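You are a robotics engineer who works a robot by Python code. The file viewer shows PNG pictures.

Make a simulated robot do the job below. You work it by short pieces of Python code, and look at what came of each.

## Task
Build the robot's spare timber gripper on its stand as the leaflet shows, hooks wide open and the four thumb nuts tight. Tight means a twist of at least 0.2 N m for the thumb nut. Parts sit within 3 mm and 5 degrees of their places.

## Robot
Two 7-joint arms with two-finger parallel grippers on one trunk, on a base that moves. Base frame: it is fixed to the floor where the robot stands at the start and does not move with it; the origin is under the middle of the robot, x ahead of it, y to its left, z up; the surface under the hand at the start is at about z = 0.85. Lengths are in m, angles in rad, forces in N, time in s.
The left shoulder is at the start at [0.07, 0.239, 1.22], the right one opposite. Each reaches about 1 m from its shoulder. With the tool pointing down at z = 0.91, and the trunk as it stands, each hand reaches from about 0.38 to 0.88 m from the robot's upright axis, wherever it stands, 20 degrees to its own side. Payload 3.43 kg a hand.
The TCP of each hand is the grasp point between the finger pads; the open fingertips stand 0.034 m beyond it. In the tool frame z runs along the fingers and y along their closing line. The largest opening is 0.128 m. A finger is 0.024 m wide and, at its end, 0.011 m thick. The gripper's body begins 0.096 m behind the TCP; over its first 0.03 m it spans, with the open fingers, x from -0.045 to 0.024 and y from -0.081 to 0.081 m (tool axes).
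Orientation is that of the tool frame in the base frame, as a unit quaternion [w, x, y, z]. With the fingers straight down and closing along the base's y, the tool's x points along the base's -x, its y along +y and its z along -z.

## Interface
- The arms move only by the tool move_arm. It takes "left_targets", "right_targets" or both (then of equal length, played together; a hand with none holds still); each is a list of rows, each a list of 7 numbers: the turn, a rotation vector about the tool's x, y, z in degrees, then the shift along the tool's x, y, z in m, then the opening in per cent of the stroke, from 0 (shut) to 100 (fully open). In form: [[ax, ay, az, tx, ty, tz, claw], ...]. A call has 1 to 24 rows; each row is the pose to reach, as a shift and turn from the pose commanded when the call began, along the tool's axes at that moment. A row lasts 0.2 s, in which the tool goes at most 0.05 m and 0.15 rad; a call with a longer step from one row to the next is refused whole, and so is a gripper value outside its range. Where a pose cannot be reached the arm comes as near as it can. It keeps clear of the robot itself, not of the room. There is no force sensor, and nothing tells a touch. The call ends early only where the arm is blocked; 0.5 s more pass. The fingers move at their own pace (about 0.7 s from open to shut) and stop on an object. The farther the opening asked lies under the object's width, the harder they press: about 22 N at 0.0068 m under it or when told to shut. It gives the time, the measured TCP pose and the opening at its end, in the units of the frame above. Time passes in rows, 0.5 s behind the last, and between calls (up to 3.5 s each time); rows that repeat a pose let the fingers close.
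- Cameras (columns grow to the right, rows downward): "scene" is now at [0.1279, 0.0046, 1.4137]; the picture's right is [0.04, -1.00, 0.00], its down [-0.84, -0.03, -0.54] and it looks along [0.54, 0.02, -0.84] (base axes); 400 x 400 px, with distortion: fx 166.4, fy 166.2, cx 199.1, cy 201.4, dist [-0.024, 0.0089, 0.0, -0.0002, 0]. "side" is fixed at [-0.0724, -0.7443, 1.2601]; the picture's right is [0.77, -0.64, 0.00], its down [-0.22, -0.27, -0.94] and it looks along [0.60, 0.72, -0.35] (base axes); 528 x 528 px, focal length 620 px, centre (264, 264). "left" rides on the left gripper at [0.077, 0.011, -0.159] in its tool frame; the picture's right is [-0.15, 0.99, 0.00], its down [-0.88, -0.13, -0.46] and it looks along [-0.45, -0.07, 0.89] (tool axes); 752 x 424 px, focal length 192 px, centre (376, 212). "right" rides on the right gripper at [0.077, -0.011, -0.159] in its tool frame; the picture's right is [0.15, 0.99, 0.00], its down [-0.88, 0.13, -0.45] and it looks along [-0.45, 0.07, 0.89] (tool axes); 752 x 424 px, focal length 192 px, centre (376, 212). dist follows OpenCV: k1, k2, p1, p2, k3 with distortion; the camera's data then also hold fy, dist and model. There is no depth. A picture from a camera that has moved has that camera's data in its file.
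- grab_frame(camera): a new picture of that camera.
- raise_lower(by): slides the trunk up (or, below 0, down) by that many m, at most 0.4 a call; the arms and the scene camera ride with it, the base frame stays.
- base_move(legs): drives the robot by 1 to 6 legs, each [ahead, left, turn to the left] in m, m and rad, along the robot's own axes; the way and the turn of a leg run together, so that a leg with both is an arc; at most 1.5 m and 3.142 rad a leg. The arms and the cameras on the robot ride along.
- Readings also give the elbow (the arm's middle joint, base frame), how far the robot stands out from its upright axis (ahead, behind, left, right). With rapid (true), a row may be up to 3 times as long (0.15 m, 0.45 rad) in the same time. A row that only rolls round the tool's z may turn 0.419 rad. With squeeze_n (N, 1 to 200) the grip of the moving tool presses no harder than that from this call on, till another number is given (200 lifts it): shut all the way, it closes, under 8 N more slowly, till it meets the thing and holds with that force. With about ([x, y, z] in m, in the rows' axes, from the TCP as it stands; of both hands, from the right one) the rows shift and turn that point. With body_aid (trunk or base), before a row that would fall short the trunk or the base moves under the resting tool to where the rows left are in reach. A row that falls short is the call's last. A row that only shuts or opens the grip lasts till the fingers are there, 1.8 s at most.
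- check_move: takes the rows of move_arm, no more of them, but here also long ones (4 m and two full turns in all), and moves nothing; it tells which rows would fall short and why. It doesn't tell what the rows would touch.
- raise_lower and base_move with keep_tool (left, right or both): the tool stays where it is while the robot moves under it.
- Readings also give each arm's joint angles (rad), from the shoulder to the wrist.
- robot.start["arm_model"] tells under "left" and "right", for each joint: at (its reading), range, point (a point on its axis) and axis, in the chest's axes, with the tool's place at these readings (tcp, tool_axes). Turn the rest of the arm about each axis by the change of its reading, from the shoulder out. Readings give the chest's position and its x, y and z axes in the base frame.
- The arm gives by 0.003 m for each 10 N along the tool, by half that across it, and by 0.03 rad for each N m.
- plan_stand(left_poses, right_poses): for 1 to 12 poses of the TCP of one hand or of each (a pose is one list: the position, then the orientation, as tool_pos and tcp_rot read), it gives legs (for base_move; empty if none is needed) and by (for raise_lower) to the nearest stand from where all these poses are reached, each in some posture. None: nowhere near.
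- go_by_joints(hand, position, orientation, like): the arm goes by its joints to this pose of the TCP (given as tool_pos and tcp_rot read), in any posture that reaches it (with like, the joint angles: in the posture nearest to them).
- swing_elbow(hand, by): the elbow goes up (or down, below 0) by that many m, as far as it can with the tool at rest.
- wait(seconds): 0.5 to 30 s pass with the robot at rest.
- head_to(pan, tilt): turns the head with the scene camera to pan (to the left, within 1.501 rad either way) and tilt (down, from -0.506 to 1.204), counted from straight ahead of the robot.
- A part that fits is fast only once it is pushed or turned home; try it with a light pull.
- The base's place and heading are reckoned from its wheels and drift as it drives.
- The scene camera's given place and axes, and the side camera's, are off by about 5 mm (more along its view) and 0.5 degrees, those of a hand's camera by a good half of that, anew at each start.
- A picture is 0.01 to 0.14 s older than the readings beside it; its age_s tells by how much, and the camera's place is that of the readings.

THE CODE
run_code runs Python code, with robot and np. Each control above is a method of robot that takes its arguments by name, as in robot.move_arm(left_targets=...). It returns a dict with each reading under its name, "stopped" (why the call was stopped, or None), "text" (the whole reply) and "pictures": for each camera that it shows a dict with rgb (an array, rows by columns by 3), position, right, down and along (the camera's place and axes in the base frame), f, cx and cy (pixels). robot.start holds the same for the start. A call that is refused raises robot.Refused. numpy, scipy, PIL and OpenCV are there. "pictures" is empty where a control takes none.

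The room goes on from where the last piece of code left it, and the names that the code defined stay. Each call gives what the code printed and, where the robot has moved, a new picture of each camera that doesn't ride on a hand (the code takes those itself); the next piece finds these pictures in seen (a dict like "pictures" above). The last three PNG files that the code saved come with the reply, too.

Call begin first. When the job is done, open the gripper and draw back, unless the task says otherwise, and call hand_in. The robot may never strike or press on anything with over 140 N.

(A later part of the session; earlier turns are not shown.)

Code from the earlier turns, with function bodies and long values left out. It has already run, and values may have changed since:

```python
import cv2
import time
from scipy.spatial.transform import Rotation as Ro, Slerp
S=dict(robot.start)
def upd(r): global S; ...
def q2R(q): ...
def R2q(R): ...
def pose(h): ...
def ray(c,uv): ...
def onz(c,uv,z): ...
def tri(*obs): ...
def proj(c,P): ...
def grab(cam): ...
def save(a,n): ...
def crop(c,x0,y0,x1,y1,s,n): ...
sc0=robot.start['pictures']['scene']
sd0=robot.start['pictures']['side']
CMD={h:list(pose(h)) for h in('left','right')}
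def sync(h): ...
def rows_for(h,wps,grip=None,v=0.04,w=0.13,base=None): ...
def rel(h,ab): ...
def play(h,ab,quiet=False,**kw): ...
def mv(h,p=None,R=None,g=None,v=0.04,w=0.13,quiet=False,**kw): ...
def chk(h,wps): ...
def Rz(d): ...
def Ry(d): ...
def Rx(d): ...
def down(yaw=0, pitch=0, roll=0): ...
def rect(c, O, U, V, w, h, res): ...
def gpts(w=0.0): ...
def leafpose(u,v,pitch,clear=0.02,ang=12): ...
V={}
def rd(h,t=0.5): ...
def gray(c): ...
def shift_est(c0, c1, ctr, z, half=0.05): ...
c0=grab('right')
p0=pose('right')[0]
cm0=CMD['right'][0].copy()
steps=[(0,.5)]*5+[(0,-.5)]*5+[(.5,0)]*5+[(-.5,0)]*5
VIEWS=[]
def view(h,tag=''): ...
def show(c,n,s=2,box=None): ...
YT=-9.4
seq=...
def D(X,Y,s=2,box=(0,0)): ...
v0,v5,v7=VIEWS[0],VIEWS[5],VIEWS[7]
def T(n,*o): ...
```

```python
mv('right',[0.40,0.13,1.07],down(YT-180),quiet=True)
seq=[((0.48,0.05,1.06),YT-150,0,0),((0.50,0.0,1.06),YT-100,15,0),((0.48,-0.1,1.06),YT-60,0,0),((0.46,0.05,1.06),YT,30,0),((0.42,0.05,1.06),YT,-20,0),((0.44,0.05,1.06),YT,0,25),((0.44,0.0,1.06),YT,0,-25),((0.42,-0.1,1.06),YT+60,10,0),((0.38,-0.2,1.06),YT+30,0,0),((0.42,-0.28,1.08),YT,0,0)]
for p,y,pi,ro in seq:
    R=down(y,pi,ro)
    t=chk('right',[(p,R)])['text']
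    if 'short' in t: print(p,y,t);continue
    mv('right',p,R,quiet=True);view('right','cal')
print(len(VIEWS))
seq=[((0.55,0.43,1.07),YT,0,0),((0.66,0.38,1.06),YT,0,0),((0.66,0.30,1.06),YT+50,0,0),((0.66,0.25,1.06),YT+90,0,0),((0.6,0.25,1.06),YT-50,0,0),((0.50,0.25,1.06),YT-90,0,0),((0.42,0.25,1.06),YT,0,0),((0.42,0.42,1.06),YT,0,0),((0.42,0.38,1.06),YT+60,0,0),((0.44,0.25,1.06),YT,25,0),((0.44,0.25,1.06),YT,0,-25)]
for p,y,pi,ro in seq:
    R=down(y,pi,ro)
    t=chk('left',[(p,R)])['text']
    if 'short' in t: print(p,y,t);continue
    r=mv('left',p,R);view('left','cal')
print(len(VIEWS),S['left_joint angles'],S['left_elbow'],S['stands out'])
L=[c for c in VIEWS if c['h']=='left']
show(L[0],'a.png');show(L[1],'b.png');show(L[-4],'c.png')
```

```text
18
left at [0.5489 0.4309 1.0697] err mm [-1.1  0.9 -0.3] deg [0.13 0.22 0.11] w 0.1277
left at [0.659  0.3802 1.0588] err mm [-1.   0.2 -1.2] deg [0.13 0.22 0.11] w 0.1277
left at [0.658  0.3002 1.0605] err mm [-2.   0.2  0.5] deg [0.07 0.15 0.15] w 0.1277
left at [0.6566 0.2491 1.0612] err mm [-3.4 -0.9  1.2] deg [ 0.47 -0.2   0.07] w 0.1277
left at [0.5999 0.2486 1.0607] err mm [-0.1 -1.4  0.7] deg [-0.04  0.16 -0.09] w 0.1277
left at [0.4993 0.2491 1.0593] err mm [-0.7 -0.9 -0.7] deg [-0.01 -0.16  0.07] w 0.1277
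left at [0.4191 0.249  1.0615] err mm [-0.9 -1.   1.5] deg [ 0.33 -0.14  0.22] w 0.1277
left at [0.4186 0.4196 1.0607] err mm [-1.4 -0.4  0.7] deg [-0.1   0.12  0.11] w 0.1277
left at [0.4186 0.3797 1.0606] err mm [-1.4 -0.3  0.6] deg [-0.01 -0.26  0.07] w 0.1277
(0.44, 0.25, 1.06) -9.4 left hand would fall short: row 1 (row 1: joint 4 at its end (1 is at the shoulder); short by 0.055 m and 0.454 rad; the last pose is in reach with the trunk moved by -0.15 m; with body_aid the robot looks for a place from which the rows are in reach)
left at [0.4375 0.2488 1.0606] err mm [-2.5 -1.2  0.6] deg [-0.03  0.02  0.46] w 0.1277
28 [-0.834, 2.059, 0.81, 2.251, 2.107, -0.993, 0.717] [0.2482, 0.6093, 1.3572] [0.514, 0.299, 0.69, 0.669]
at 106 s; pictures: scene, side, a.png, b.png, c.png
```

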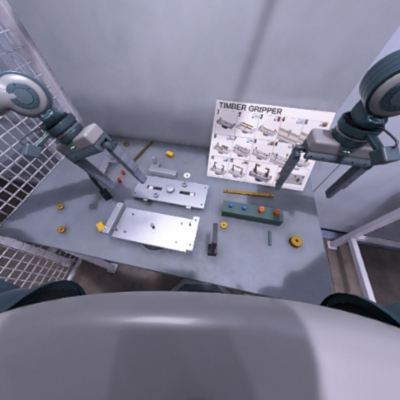

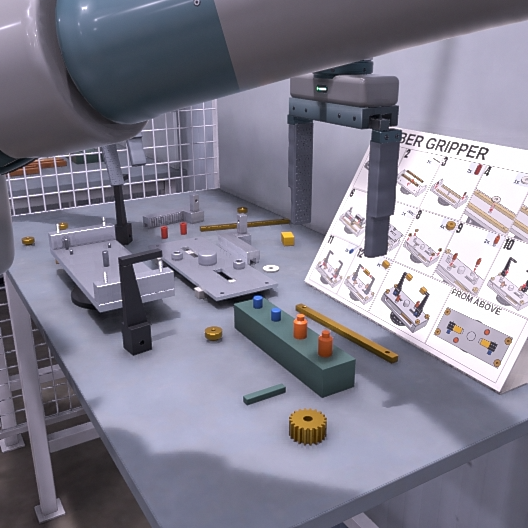

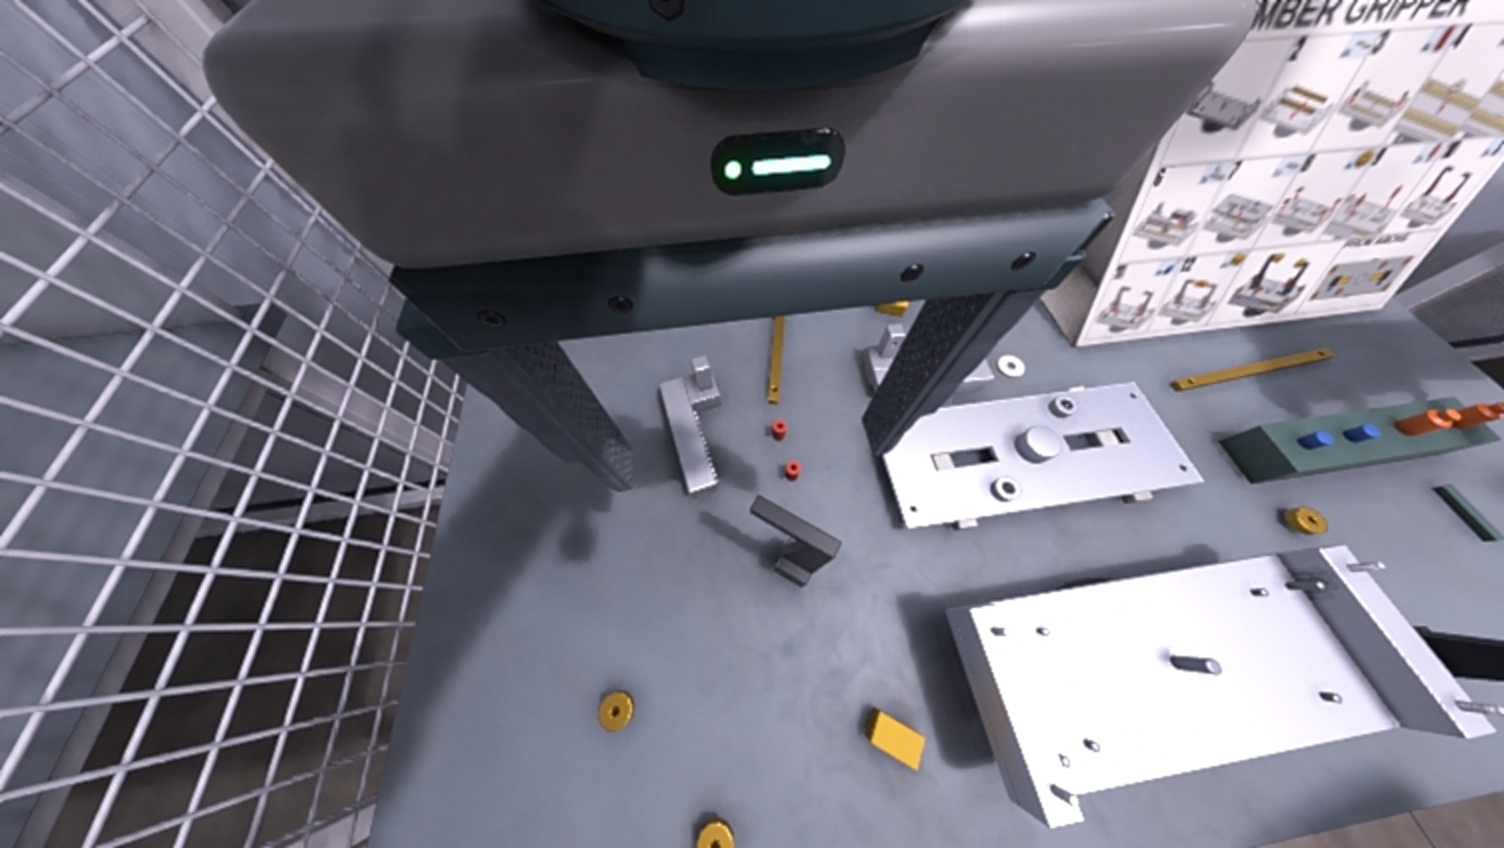

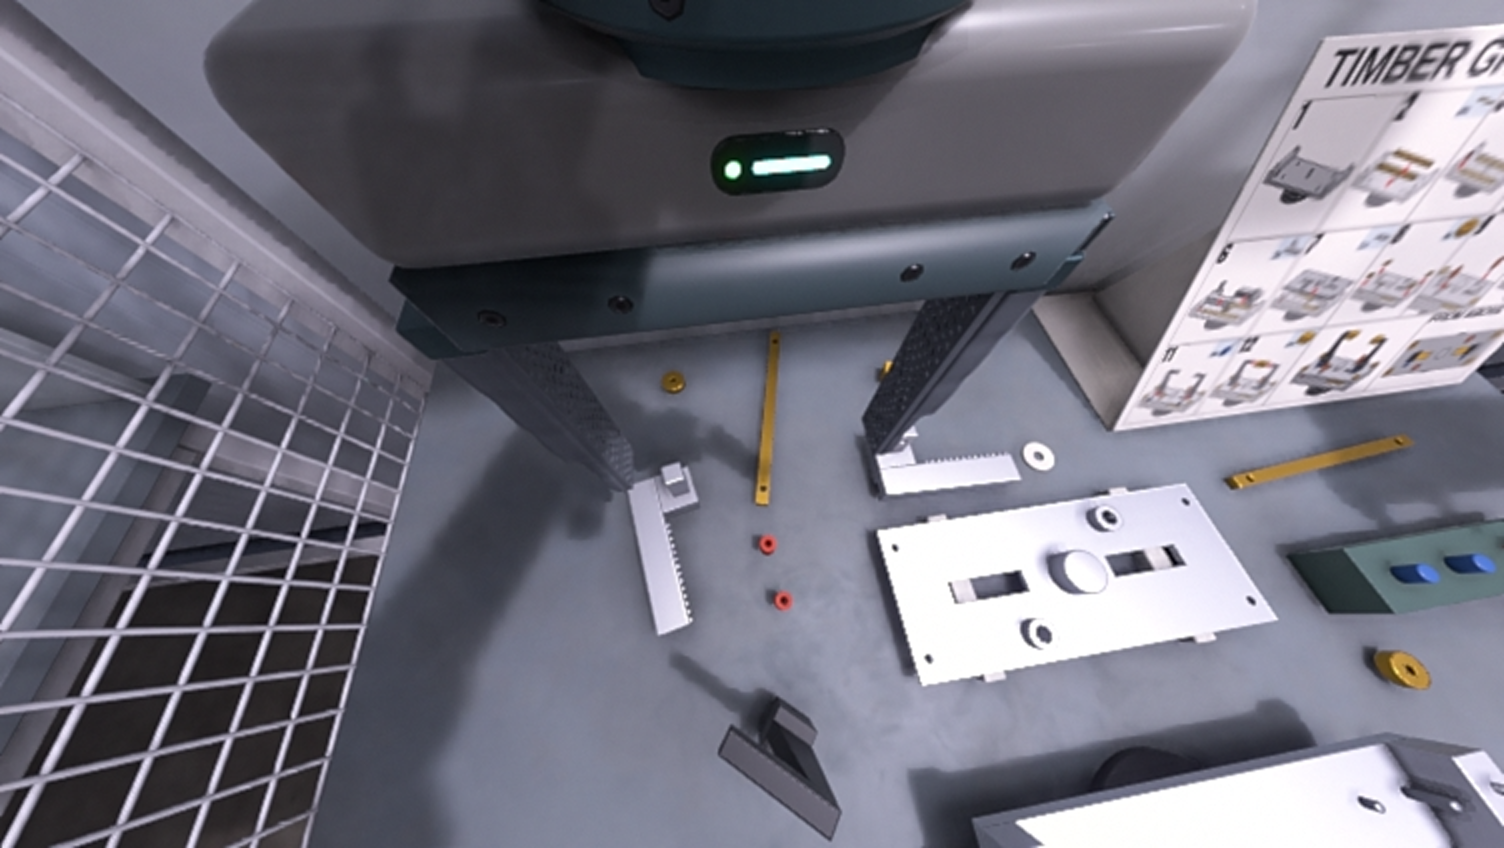

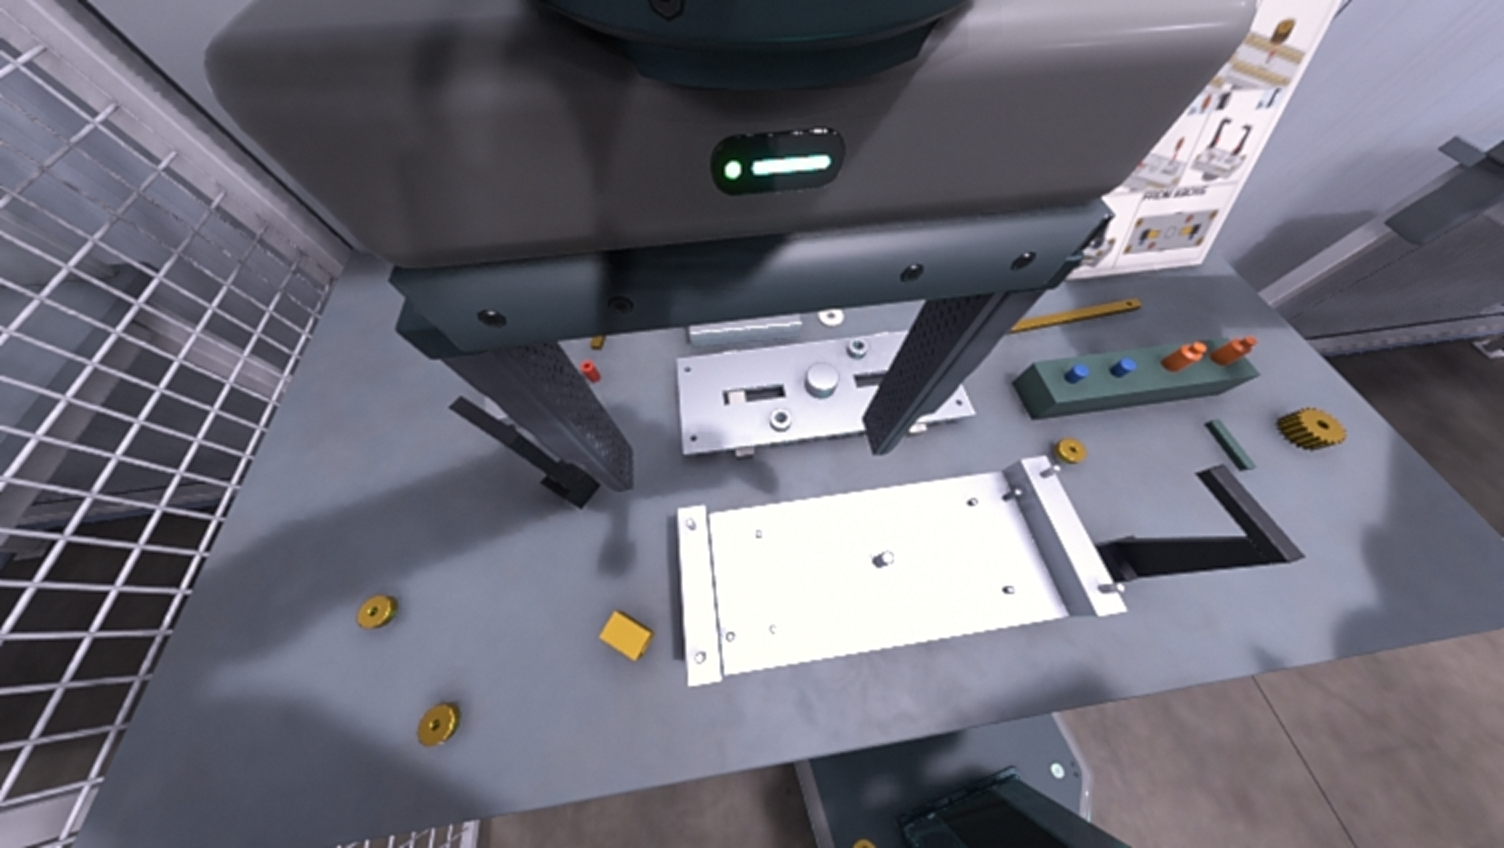

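```python
src=r'''
from scipy.ndimage import map_coordinates, gaussian_filter
EX,EY,EZ=np.eye(3)
def box(x0,x1,y0,y1,z0,z1,edges=True): return ('box',np.array([x0,y0,z0],float),np.array([x1,y1,z1],float),edges)
def cyl(c,r,h,ax=2,edges='tbs'): return ('cyl',np.array(c,float),r,h,ax,edges)
def circ(c,r,ax=2): return ('circ',np.array(c,float),r,ax)
def seg(a,b): return ('seg',np.array(a,float),np.array(b,float))
def rectz(x0,x1,y0,y1,z): 
    P=[(x0,y0,z),(x1,y0,z),(x1,y1,z),(x0,y1,z)];return [seg(P[i],P[(i+1)%4]) for i in range(4)]
class Obj:
    # sizes in mm; pose x,y,z (mm), yaw, rx, ry (deg); frame: 'w' world or hand name
    def __init__(s,name,fn,frame='w',dims=None,**p):
        s.name=name;s.fn=fn;s.frame=frame;s.p=dict(x=0,y=0,z=0,yaw=0,rx=0,ry=0);s.p.update(p);s.d=dims if dims is not None else {};s.ns={};s.R0=np.eye(3)
    def get(s,k): return s.p[k] if k in s.p else s.d[k]
    def set(s,k,v):
        if k in s.p: s.p[k]=v
        else: s.d[k]=v
    def local(s):
        p=s.p;return np.array([p['x'],p['y'],p['z']])/1000,s.R0@Ro.from_euler('ZYX',[p['yaw'],p['ry'],p['rx']],degrees=True).as_matrix()
    def T(s,c=None):
        t,R=s.local()
        if s.frame!='w': return c['TP']+c['TR']@t,c['TR']@R
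        return t,R
    def W(s,P,c=None):
        t,R=s.T(c);return t+np.asarray(P,float)/1000@R.T
    def L(s,P,c=None):
        t,R=s.T(c);return (np.asarray(P,float)-t)@R*1000
    def prims(s): return s.fn(type('D',(),s.d))
    def samples(s,c):
        cam=s.L(c['position'],c);P=[];Tn=[]
        def sg(key,a,b):
            if key not in s.ns: s.ns[key]=int(np.clip(np.linalg.norm(b-a)/3,2,30))
            n=s.ns[key];t=(np.arange(n)+0.75)/(n+0.5);P.append(a+(b-a)*t[:,None]);Tn.append(np.tile((b-a)/(np.linalg.norm(b-a)+1e-9),(n,1)))
        def ci(key,cc,r,ax):
            if key not in s.ns: s.ns[key]=int(np.clip(r*2*np.pi/2,12,40))
            n=s.ns[key];a=np.arange(n)*2*np.pi/n;u=np.eye(3)[(ax+1)%3];v=np.eye(3)[(ax+2)%3]
            P.append(cc+r*(np.cos(a)[:,None]*u+np.sin(a)[:,None]*v));Tn.append(-np.sin(a)[:,None]*u+np.cos(a)[:,None]*v)
        for i,pr in enumerate(s.prims()):
            if pr[0]=='seg': sg(i,pr[1],pr[2])
            elif pr[0]=='circ': ci(i,pr[1],pr[2],pr[3])
            elif pr[0]=='box' and pr[3]:
                B=np.array([pr[1],pr[2]])
                for ax in range(3):
                    for j in(0,1):
                        for k in(0,1):
                            if pr[3]=='nb' and ((ax==0 and k==0) or (ax==1 and j==0)): continue
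                            a=np.zeros(3);a[(ax+1)%3]=B[j,(ax+1)%3];a[(ax+2)%3]=B[k,(ax+2)%3];b=a.copy();a[ax]=B[0,ax];b[ax]=B[1,ax];sg((i,ax,j,k),a,b)
            elif pr[0]=='cyl':
                _,cc,r,h,ax,e=pr;A=np.eye(3)[ax]
                if 'b' in e: ci((i,0),cc,r,ax)
                if 't' in e: ci((i,1),cc+h*A,r,ax)
                if 's' in e:
                    d=cam-cc;d=d-A*(d@A);n=np.linalg.norm(d)+1e-9;d/=n;ca=min(r/n,0.999);sa=np.sqrt(1-ca*ca);o=np.cross(A,d)
                    for k in(-1,1): q=cc+r*(ca*d+k*sa*o);sg((i,2,k),q,q+h*A)
        if not P: return np.zeros((0,3)),np.zeros((0,3))
        t,R=s.T(c);return t+np.vstack(P)/1000@R.T,np.vstack(Tn)@R.T
    def hides(s,P,c,grow=-0.25):
        o=s.L(P,c);d=s.L(c['position'],c)-o;hit=np.zeros(len(P),bool);d[np.abs(d)<1e-9]=1e-9
        for pr in s.prims():
            if pr[0]=='box':
                lo=np.minimum(pr[1],pr[2])-grow;hi=np.maximum(pr[1],pr[2])+grow
                a=(lo-o)/d;b=(hi-o)/d;t0=np.minimum(a,b).max(1);t1=np.maximum(a,b).min(1)
                hit|=(t1>np.maximum(t0,0))&(t0<1)
            elif pr[0]=='cyl':
                _,cc,r,h,ax,e=pr;oo=o-cc;ix=[(ax+1)%3,(ax+2)%3]
                A=(d[:,ix]**2).sum(1);B=(oo[:,ix]*d[:,ix]).sum(1);C=(oo[:,ix]**2).sum(1)-(r+grow)**2;di=B*B-A*C;ok=di>0;sq=np.sqrt(np.maximum(di,0))
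                a=(-grow-oo[:,ax])/d[:,ax];b=(h+grow-oo[:,ax])/d[:,ax]
                t0=np.maximum((-B-sq)/A,np.minimum(a,b));t1=np.minimum((-B+sq)/A,np.maximum(a,b))
                hit|=ok&(t1>np.maximum(t0,0))&(t0<1)
        return hit
def grip_fn(d):
    w=d.w/2
    return [box(-13,13,w,w+12,-10,34.5,0),box(-13,13,-w-12,-w,-10,34.5,0),box(-14,14,w,w+22,-96,-5,0),box(-14,14,-w-22,-w,-96,-5,0),box(-45,27,-88,88,-200,-94,0)]
GRIP=Obj('grip',grip_fn,'hand',dict(w=128))
def setcam(c):
    # camera pose from tool pose estimate, per-view correction, calibrated hand-eye
    if c.get('h'):
        h=c['h']
        if 'TP0' not in c:
            Rc=np.stack([c['right'],c['down'],c['along']],1);Rt=Ro.from_matrix(Rc@HEG[h][1].T).as_matrix()
            c['TR0']=Rt;c['TP0']=0.5*(c['tp']+c['position']-Rt@HEG[h][0]);c['dv']=np.zeros(6)
        dv=c['dv'];c['TP']=c['TP0']+dv[:3]/1000;c['TR']=Ro.from_rotvec(np.radians(dv[3:])).as_matrix()@c['TR0']
        e=HEC[h];c['position']=c['TP']+c['TR']@(HEG[h][0]+e[:3]/1000);Rc=c['TR']@Ro.from_rotvec(np.radians(e[3:6])).as_matrix()@HEG[h][1]
        c['cx'],c['cy']=375.5,211.5;c['f']=192.1*(1+e[6]/100)
    else:
        if 'P0' not in c: c['P0']=np.array(c['position']);c['R0']=Ro.from_matrix(np.stack([c['right'],c['down'],c['along']],1)).as_matrix();c['dv']=np.zeros(6)
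        dv=c['dv'];c['position']=c['P0']+dv[:3]/1000;Rc=Ro.from_rotvec(np.radians(dv[3:])).as_matrix()@c['R0']
    c['right'],c['down'],c['along']=Rc.T
def visible(o,c,others):
    P,Tn=o.samples(c)
    if len(P)==0: return P,Tn,np.zeros((0,2)),np.zeros(0,bool)
    uv=proj(c,P);H,W=c['rgb'].shape[:2]
    ok=((P-c['position'])@c['along']>0.02)&(uv[:,0]>4)&(uv[:,0]<W-5)&(uv[:,1]>4)&(uv[:,1]<H-5)
    if ok.any():
        if c.get('h'): GRIP.d['w']=c['w']*1000;ok&=~GRIP.hides(P,c,grow=1.0 if o.frame=='w' else -0.5)
        for q in set(others)|{o}:
            if q.frame=='w' or q.frame==c.get('h'): ok&=~q.hides(P,c,-0.25)
    return P,Tn,uv,ok
def measure(o,c,others,rng=2.5,thr=6):
    P,Tn,uv,ok=visible(o,c,others);idx=np.nonzero(ok)[0]
    if len(idx)==0: return None
    uv=uv[idx];t=proj(c,P[idx]+Tn[idx]*1e-4)-uv;t/=np.linalg.norm(t,axis=1)[:,None]+1e-12;n=np.stack([-t[:,1],t[:,0]],1)
    if 'lin' not in c: c['lin']=c['rgb'].astype(np.float32)
    ss=np.arange(-rng-0.5,rng+0.51,0.25);prof=0
    for k in(-0.7,0,0.7):
        Q=(uv[:,None]+ss[None,:,None]*n[:,None]+k*t[:,None]).astype(np.float32)
        prof=prof+cv2.remap(c['lin'],Q[...,0],Q[...,1],cv2.INTER_CUBIC)/3
    g=np.sqrt(((prof[:,4:]-prof[:,:-4])**2).mean(2));s2=ss[2:-2]
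    pk=np.zeros_like(g,bool);pk[:,1:-1]=(g[:,1:-1]>=g[:,2:])&(g[:,1:-1]>=g[:,:-2])
    sc=np.where(pk,np.sqrt(g)*np.exp(-0.5*(s2/(0.7*rng))**2),0);j=sc.argmax(1);ii=np.arange(len(idx));j=np.clip(j,1,len(s2)-2)
    a,b,cc=g[ii,j-1],g[ii,j],g[ii,j+1];off=s2[j]+0.25*np.clip(0.5*(a-cc)/(a-2*b+cc-1e-9),-1,1)
    good=(sc[ii,j]>0)&(b>thr);wt=np.minimum(b/25,1)
    return dict(idx=idx[good],n=n[good],m=(uv+off[:,None]*n)[good],wt=wt[good])
def fit(views,objs,free,others=(),he=(),vs=(0.45,0.06),rngs=(3,2,1.5,1.2),sig=0.5,verbose=True,prior=None,thr=6):
    # free: {obj:[keys]}; vs: sd of each view's pose (mm,deg) or None
    var=[];seenv={}
    for o,ks in free.items():
        for k in ks:
            key=(id(o.p) if k in o.p else id(o.d),k)
            if key not in seenv: seenv[key]=len(var);var.append(('o',o,k))
    for h in he:
        for i in range(7): var.append(('h',h,i))
    if vs:
        for c in views:
            for i in range(6): var.append(('v',c,i))
    def getv(v): return v[1].get(v[2]) if v[0]=='o' else HEC[v[1]][v[2]] if v[0]=='h' else v[1]['dv'][v[2]]
    def setv(v,x):
        if v[0]=='o': v[1].set(v[2],x)
        elif v[0]=='h': HEC[v[1]][v[2]]=x
        else: v[1]['dv'][v[2]]=x
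    for c in views: setcam(c)
    x0=np.array([getv(v) if v[0]=='o' else 0 for v in var],float)
    sd=np.array([(prior or {}).get(v[2],5.) if v[0]=='o' else (4,4,4,.5,.5,.5,.1)[v[2]] if v[0]=='h' else (vs[v[2]//3] if v[1].get('h') else (6,0.6)[v[2]//3]) for v in var])
    allo=list(objs)+list(others)
    for rng in rngs:
        Hs=np.diag(1/sd**2);gr=(np.array([getv(v) for v in var])-x0)/sd**2;st=[]
        for c in views:
            for o in objs:
                if o.frame not in('w',c.get('h')) or (hasattr(o,'only') and c.get('i') not in o.only): continue
                M=measure(o,c,allo,rng,thr)
                if M is None or len(M['idx'])<3: continue
                def res(): return ((proj(c,o.samples(c)[0][M['idx']])-M['m'])*M['n']).sum(1)
                r=res();J=[];ids=[]
                for i,v in enumerate(var):
                    if (v[0]=='o' and (v[1] is o or (v[1].d is o.d and v[2] in o.d))) or (v[0]=='h' and v[1]==c.get('h')) or (v[0]=='v' and v[1] is c):
                        x=getv(v);setv(v,x+0.01)
                        if v[0]!='o': setcam(c)
                        J.append((res()-r)/0.01);ids.append(i);setv(v,x)
                        if v[0]!='o': setcam(c)
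                st.append(r)
                if not ids: continue
                J=np.array(J).T;w=M['wt']/(1+(r/(0.3*rng))**2)/sig**2
                Hs[np.ix_(ids,ids)]+=J.T@(J*w[:,None]);gr[ids]+=J.T@(w*r)
        dx=-np.linalg.solve(Hs,gr)
        for v,d in zip(var,dx): setv(v,getv(v)+d)
        for c in views: setcam(c)
    C=np.sqrt(np.diag(np.linalg.inv(Hs)));r=np.concatenate(st) if st else np.zeros(1)
    if verbose:
        print('n',len(r),'med|r| %.2f'%np.median(np.abs(r)))
        for o in free: print(' ',o.name,' '.join('%s=%.2f(%.2f)'%(v[2],getv(v),C[i]) for i,v in enumerate(var) if v[0]=='o' and v[1] is o))
        for h in he: print(' ',h,HEC[h],np.array([C[i] for i,v in enumerate(var) if v[0]=='h' and v[1]==h]))
def overlay(c,objs,ctr=None,half=(80,50),s=6,others=(),pts=(),both=False,gain=None):
    setcam(c);H,W=c['rgb'].shape[:2]
    if ctr is None: x0,y0,x1,y1=0,0,W,H
    else:
        u,v=proj(c,ctr) if len(ctr)==3 else ctr;x0,y0=int(u-half[0]),int(v-half[1]);x1,y1=x0+2*half[0],y0+2*half[1]
    M=np.array([[1/s,0,x0+0.5/s-0.5],[0,1/s,y0+0.5/s-0.5]])
    im=cv2.warpAffine(c['rgb'],M,((x1-x0)*s,(y1-y0)*s),flags=cv2.INTER_CUBIC|cv2.WARP_INVERSE_MAP)
    if gain: im=(255*(im/255.)**gain).astype(np.uint8)
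    raw=im.copy();cols=[(0,255,0),(255,0,255),(0,255,255),(255,0,0),(255,128,0),(0,0,255)]
    f=lambda q:(int(round((q[0]-x0+0.5)*s-0.5)),int(round((q[1]-y0+0.5)*s-0.5)))
    for k,o in enumerate(objs):
        if o.frame not in('w',c.get('h')): continue
        P,Tn,uv,ok=visible(o,c,list(objs)+list(others))
        for q in uv[ok]: cv2.circle(im,f(q),1,cols[k%6],-1)
    for p in pts: cv2.drawMarker(im,f(proj(c,p)),(255,0,0),cv2.MARKER_CROSS,9,1)
    if c.get('h'): im=im[::-1,::-1];raw=raw[::-1,::-1]
    return np.hstack([raw,im]) if both else np.ascontiguousarray(im)
def tile(ims,n):
    ims=list(ims)
    while len(ims)%n: ims.append(ims[0]*0)
    return np.vstack([np.hstack(ims[i:i+n]) for i in range(0,len(ims),n)])
'''
open('fitlib.py','w').write(src);exec(src)
HEG={};HEC={}
for h in('left','right'):
    cs=[c for c in VIEWS if c['h']==h]
    Rm=Ro.from_matrix([c['tR'].T@np.stack([c['right'],c['down'],c['along']],1) for c in cs]);Pm=np.array([c['tR'].T@(c['position']-c['tp']) for c in cs])
    HEG[h]=(Pm.mean(0),Rm.mean().as_matrix());HEC[h]=np.zeros(7)
    print(h,HEG[h],Pm.std(0),np.degrees((Rm*Rm.mean().inv()).as_rotvec().std(0)))
def base_fn(d):
    L,W=d.L/2,d.W/2;I=d.I/2
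    P=[box(-L,L,-W,W,-d.t,0,False),box(I,L,-W,W,0,d.H,'nb'),box(-L,-I,-W,W,0,d.H,'nb')]
    P+=[seg((-I,s*W,0),(I,s*W,0)) for s in(-1,1)]+[seg((s*I,-W,0),(s*I,W,0)) for s in(-1,1)]+[seg((-L,s*W,-d.t),(L,s*W,-d.t)) for s in(-1,1)]+[seg((s*L,-W,-d.t),(s*L,W,-d.t)) for s in(-1,1)]
    P+=[cyl((0,0,0),d.ar,d.ah)]
    for a in(-1,1):
        P+=[cyl((a*d.bx,a*d.by,0),d.br,d.bh)]
        for b in(-1,1): P+=[cyl((a*d.px,b*d.py,0),d.pr,d.ph),cyl((a*d.sx,b*d.sy,d.H),d.sr,d.sh)]
    return P
base=Obj('base',base_fn,dims=dict(L=306,W=116,I=266,H=28,t=8,ar=4,ah=30,bx=122,by=34,br=2.5,bh=22,px=90,py=34,pr=2.5,ph=8,sx=142,sy=42,sr=3,sh=16),x=348.5,y=168,z=897,yaw=-99.4)
def cover_fn(d):
    L,W=d.L/2,d.W/2
    P=[box(-L,L,-W,W,-d.t,0),cyl((0,0,0),d.kr,d.kh)]
    for a in(-1,1):
        P+=rectz(a*d.s0,a*d.s1,-d.sw/2,d.sw/2,0)+[cyl((a*d.bx,a*d.by,0),d.br,d.bh),circ((a*d.bx,a*d.by,d.bh),d.bi)]
        for b in(-1,1): P+=[circ((a*d.hx,b*d.hy,0),d.hr)]
    return P
cover=Obj('cover',cover_fn,dims=dict(L=306,W=116,t=5,kr=17,kh=18,s0=38,s1=102,sw=19,bx=50,by=38,br=11,bh=10,bi=5,hx=140,hy=42,hr=3.5),x=531.5,y=137,z=872,yaw=-99.4)
block=Obj('block',lambda d:[box(-d.L/2,d.L/2,-d.W/2,d.W/2,-d.H,0)],dims=dict(L=220,W=50,H=36),x=437,y=-185,z=888,yaw=-99.4)
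def ring_fn(d): return [cyl((0,0,0),d.r,d.h),circ((0,0,d.h),d.ri)]
washer=Obj('washer',ring_fn,dims=dict(r=14,ri=4.5,h=2),x=633,y=79,z=851)
def rail_fn(d): return [box(-d.L/2,d.L/2,-d.W/2,d.W/2,0,d.H),circ((d.hx,0,d.H),d.hr),circ((-d.hx,0,d.H),d.hr)]
RAIL=dict(L=210,W=12,H=8,hx=90,hr=3)
rail1=Obj('rail1',rail_fn,dims=RAIL,x=539.5,y=-190,z=851,yaw=-95.2)
for c in VIEWS: setcam(c)
save(overlay(VIEWS[0],[base,cover,block,washer,rail1],s=2),'a.png')
save(overlay(VIEWS[19],[base,cover,block,washer,rail1],s=2),'b.png')
save(overlay(VIEWS[24],[base,cover,block,washer,rail1],s=2),'c.png')
```

```text
left (array([ 0.0775,  0.011 , -0.1589]), array([[-0.1461, -0.8806, -0.4508],
       [ 0.9893, -0.1301, -0.0663],
       [-0.0003, -0.4557,  0.8902]])) [0.0008 0.0004 0.0008] [0.0858 0.1051 0.0663]
right (array([ 0.0771, -0.0114, -0.1588]), array([[ 0.1468, -0.8806, -0.4506],
       [ 0.9892,  0.1307,  0.0667],
       [ 0.0001, -0.4555,  0.8902]])) [0.0008 0.0011 0.0009] [0.0876 0.074  0.0812]
at 106 s; pictures: a.png, b.png, c.png
```

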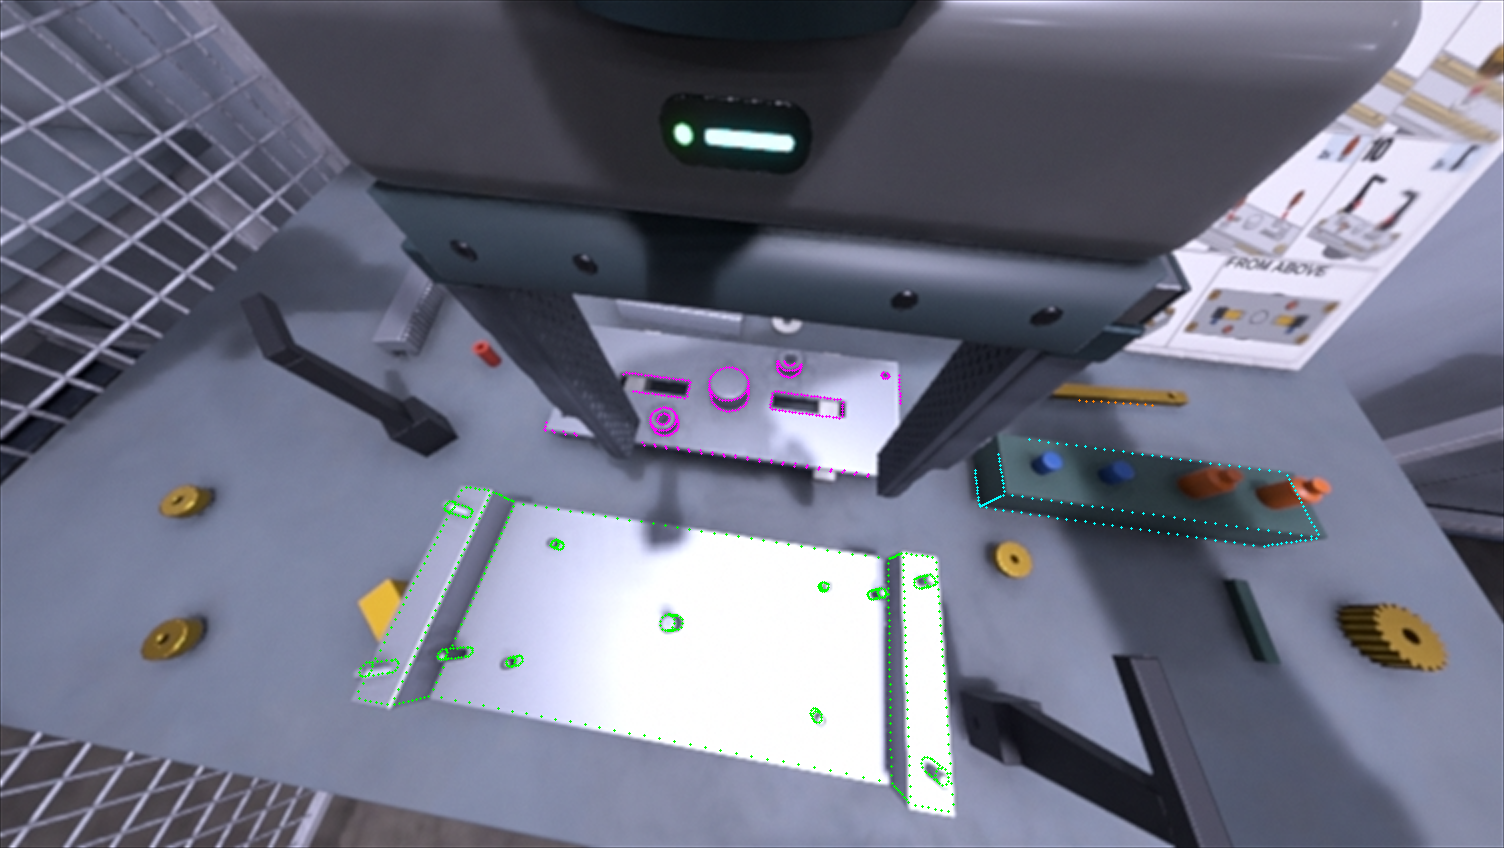

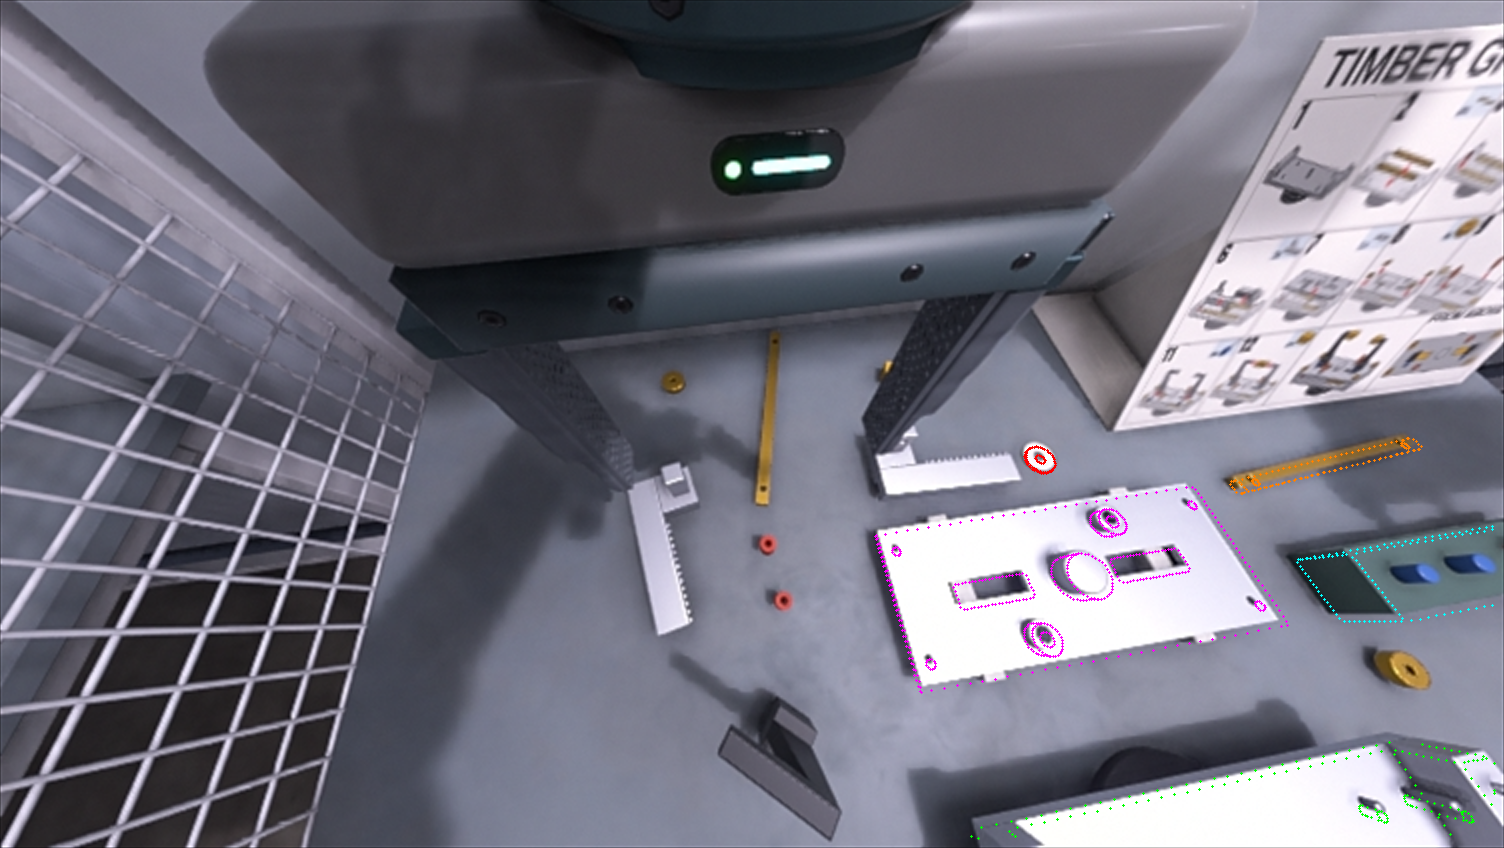

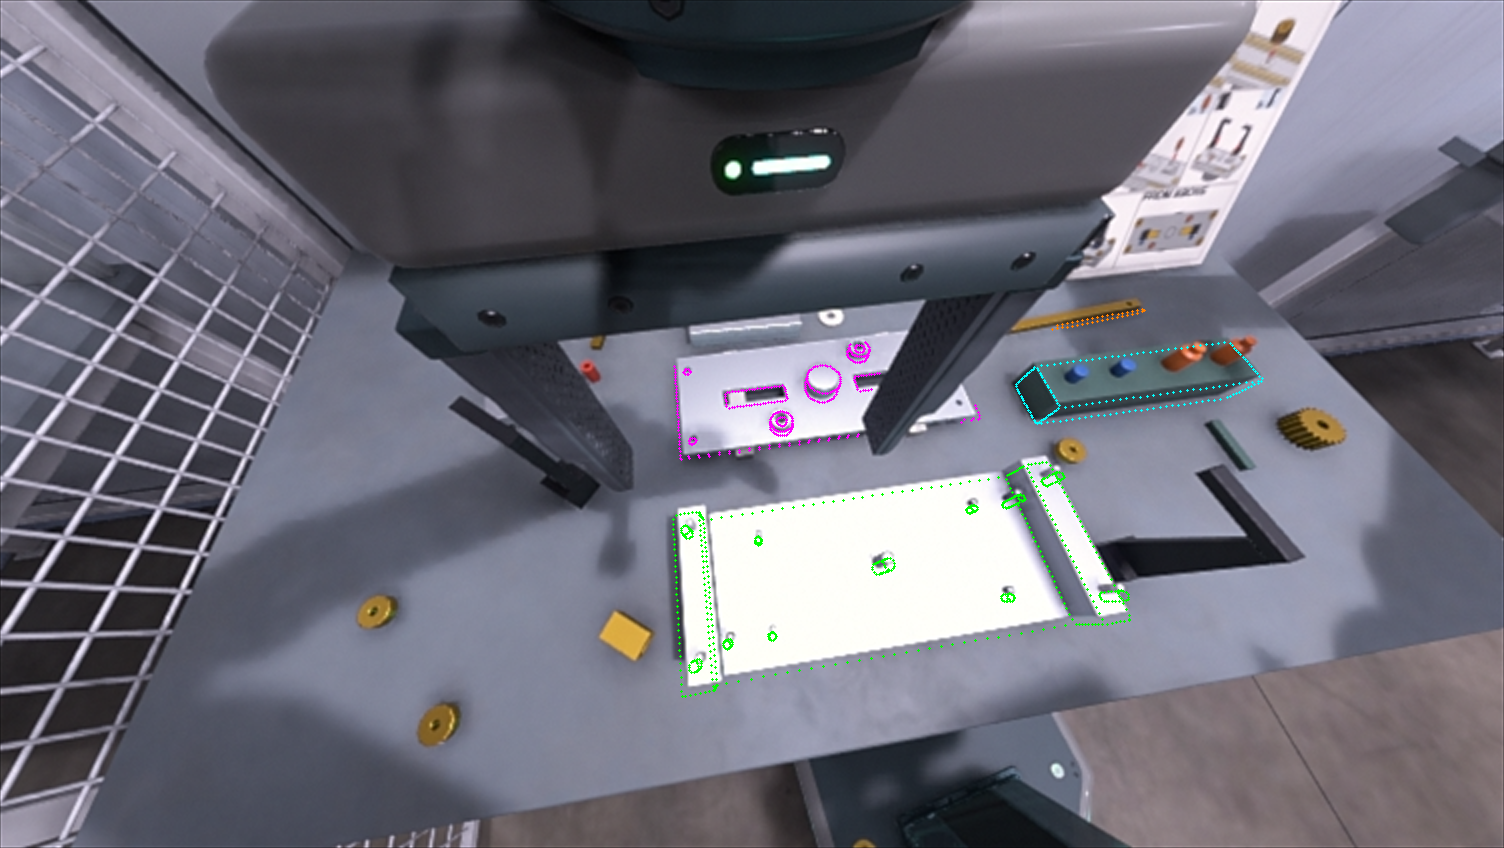

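```python
t0=time.time()
def hook_fn(d):
    # origin at foot centre (bottom); +x = direction of the tip
    a=d.a/2;b=d.b/2
    P=[box(-a,a,-b,b,0,d.hb),box(d.t0,d.t1,-d.tw/2,d.tw/2,d.H-d.tt,d.H),box(d.t0,d.s1,-d.sw/2,d.sw/2,d.hb,d.H-d.tt,False)]
    for s in(-1,1):
        P+=[seg((d.t0,s*d.sw/2,d.hb),(d.t0,s*d.sw/2,d.H-d.tt)),seg((d.s0,s*d.sw/2,d.hb),(d.s1,s*d.sw/2,d.H-d.tt)),circ((0,s*b,d.hz),d.hr,1)]
    return P
HOOK=dict(a=28,b=28,hb=34,t0=-14,t1=46,tw=14,tt=10,H=138,sw=14,s0=14,s1=-2,hz=18,hr=3)
hookR=Obj('hookR',hook_fn,dims=HOOK,x=287,y=-40,z=851,yaw=0)
hookL=Obj('hookL',hook_fn,dims=HOOK,x=503,y=401,z=851,yaw=45)
OB=[base,cover,block,washer,rail1]
P3=['x','y','z','yaw']
fit(VIEWS,OB,{base:P3,cover:P3,block:P3+['L','W','H'],washer:['x','y','z'],rail1:P3},others=[hookR,hookL],he=('left','right'),vs=None,rngs=(5,5,4,3,3),sig=2)
fit(VIEWS,OB,{base:P3+list(base.d),cover:P3+list(cover.d),block:P3+['L','W','H'],washer:['x','y','z','r','ri'],rail1:P3+list(RAIL)},others=[hookR,hookL],he=('left','right'),rngs=(2.5,2,1.5,1.5,1.2,1.2),sig=0.7)
print(time.time()-t0)
print(np.round(np.array([c['dv'] for c in VIEWS]),2))
save(overlay(VIEWS[0],OB+[hookR,hookL],s=2),'a.png')
save(overlay(VIEWS[19],OB+[hookR,hookL],s=2),'b.png')
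```

```text
n 27416 med|r| 0.61
  base x=348.43(0.06) y=168.32(0.06) z=896.79(0.19) yaw=-99.18(0.03)
  cover x=531.90(0.07) y=138.52(0.07) z=871.08(0.21) yaw=-99.20(0.04)
  block x=438.53(0.14) y=-184.95(0.30) z=888.98(0.36) yaw=-99.15(0.08) L=222.98(0.45) W=49.65(0.23) H=38.50(0.44)
  washer x=632.83(0.22) y=80.17(0.18) z=851.65(0.38)
  rail1 x=540.93(0.17) y=-188.37(0.35) z=851.49(0.39) yaw=-95.08(0.09)
  left [ 1.623   3.1955  0.8256  0.2665  0.2943  0.0814 -0.0948] [0.3476 0.2128 0.3251 0.0282 0.0471 0.0161 0.0904]
  right [ 0.5684  0.8759  2.3416  0.211  -0.1313 -0.2553  0.0956] [0.2094 0.1386 0.2445 0.0207 0.0331 0.0152 0.0758]
n 24249 med|r| 0.19
  base x=348.96(0.13) y=167.92(0.12) z=901.71(0.47) yaw=-99.19(0.03) L=299.81(0.18) W=115.14(0.08) I=256.78(0.16) H=26.77(0.07) t=12.46(0.17) ar=4.55(0.04) ah=25.22(0.16) bx=120.46(0.09) by=34.03(0.06) br=2.32(0.04) bh=18.43(0.15) px=90.01(0.07) py=34.01(0.04) pr=2.61(0.03) ph=1.07(0.12) sx=139.92(0.10) sy=42.00(0.05) sr=2.37(0.03) sh=14.95(0.13)
  cover x=531.43(0.12) y=138.31(0.12) z=870.96(0.48) yaw=-99.20(0.03) L=301.09(0.18) W=117.03(0.09) t=0.09(0.09) kr=16.71(0.05) kh=19.96(0.15) s0=38.00(5.00) s1=102.00(5.00) sw=19.00(5.00) bx=50.02(0.05) by=38.00(0.05) br=10.45(0.04) bh=11.19(0.11) bi=5.73(0.05) hx=140.00(5.00) hy=42.00(5.00) hr=3.50(5.00)
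  block x=438.61(0.19) y=-184.46(0.22) z=888.42(0.48) yaw=-99.18(0.04) L=222.66(0.21) W=49.50(0.09) H=38.39(0.15)
  washer x=632.82(0.17) y=79.63(0.16) z=851.45(0.50) r=15.08(0.04) ri=4.66(0.08)
  rail1 x=540.85(0.21) y=-187.91(0.26) z=850.11(0.52) yaw=-95.04(0.05) L=209.55(0.29) W=12.02(0.10) H=8.09(0.18) hx=90.10(0.14) hr=2.77(0.08)
  left [ 2.653   0.6222 -1.6373 -0.0554  0.3597 -0.0578 -0.0204] [0.288  0.2378 0.5122 0.0287 0.0332 0.0352 0.0703]
  right [-0.4872  1.4586  3.6485  0.2537 -0.0367 -0.2439 -0.0158] [0.1854 0.1526 0.4736 0.0187 0.0233 0.0326 0.054 ]
55.873902559280396
[[ 0.35  0.42  0.15  0.09 -0.   -0.01]
 [-0.28 -0.26  0.04  0.15  0.03  0.07]
 [-0.24 -0.43  0.11  0.02  0.03 -0.04]
 [-0.26  0.31 -0.36  0.08 -0.   -0.04]
 [ 0.1  -0.27 -0.15  0.04  0.02  0.01]
 [ 0.58  0.07 -0.29  0.02 -0.06  0.07]
 [-0.6  -0.16  0.01  0.06  0.    0.12]
 [ 0.14  0.34 -0.13  0.06 -0.02  0.03]
 [ 0.41  0.03 -0.08  0.03  0.01 -0.03]
 [-0.21 -0.33  0.47 -0.02  0.04 -0.06]
 [-0.37 -0.01 -0.24  0.01  0.02 -0.03]
 [-0.44 -0.61 -0.17  0.02  0.06 -0.03]
 [ 0.21  0.37 -0.01 -0.04 -0.01 -0.07]
 [ 0.2  -0.15 -0.05 -0.05  0.03  0.01]
 [ 0.58 -0.11 -0.45 -0.04 -0.05  0.06]
 [ 0.39  0.41  0.54  0.05 -0.05 -0.05]
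 [-0.26 -0.52  0.43 -0.05 -0.02  0.02]
 [-0.46  0.36  0.02 -0.    0.02  0.  ]
 [-0.14  0.32  0.14  0.02 -0.   -0.02]
 [ 0.14 -0.14  0.12  0.02  0.    0.03]
 [-0.33 -0.07 -0.61  0.01 -0.   -0.04]
 [ 0.14  0.23 -0.07  0.01 -0.01 -0.02]
 [-0.74  0.63 -0.2   0.1   0.02  0.06]
 [ 0.33 -0.37  0.23 -0.05 -0.02  0.03]
 [ 0.12  0.13 -0.25 -0.01 -0.03  0.  ]
 [ 0.13  0.07  0.42 -0.03 -0.03  0.03]
 [ 0.29 -0.02  0.12 -0.05 -0.01 -0.04]
 [ 0.22 -0.24  0.25 -0.04 -0.01 -0.02]]
at 106 s; pictures: a.png, b.png
```

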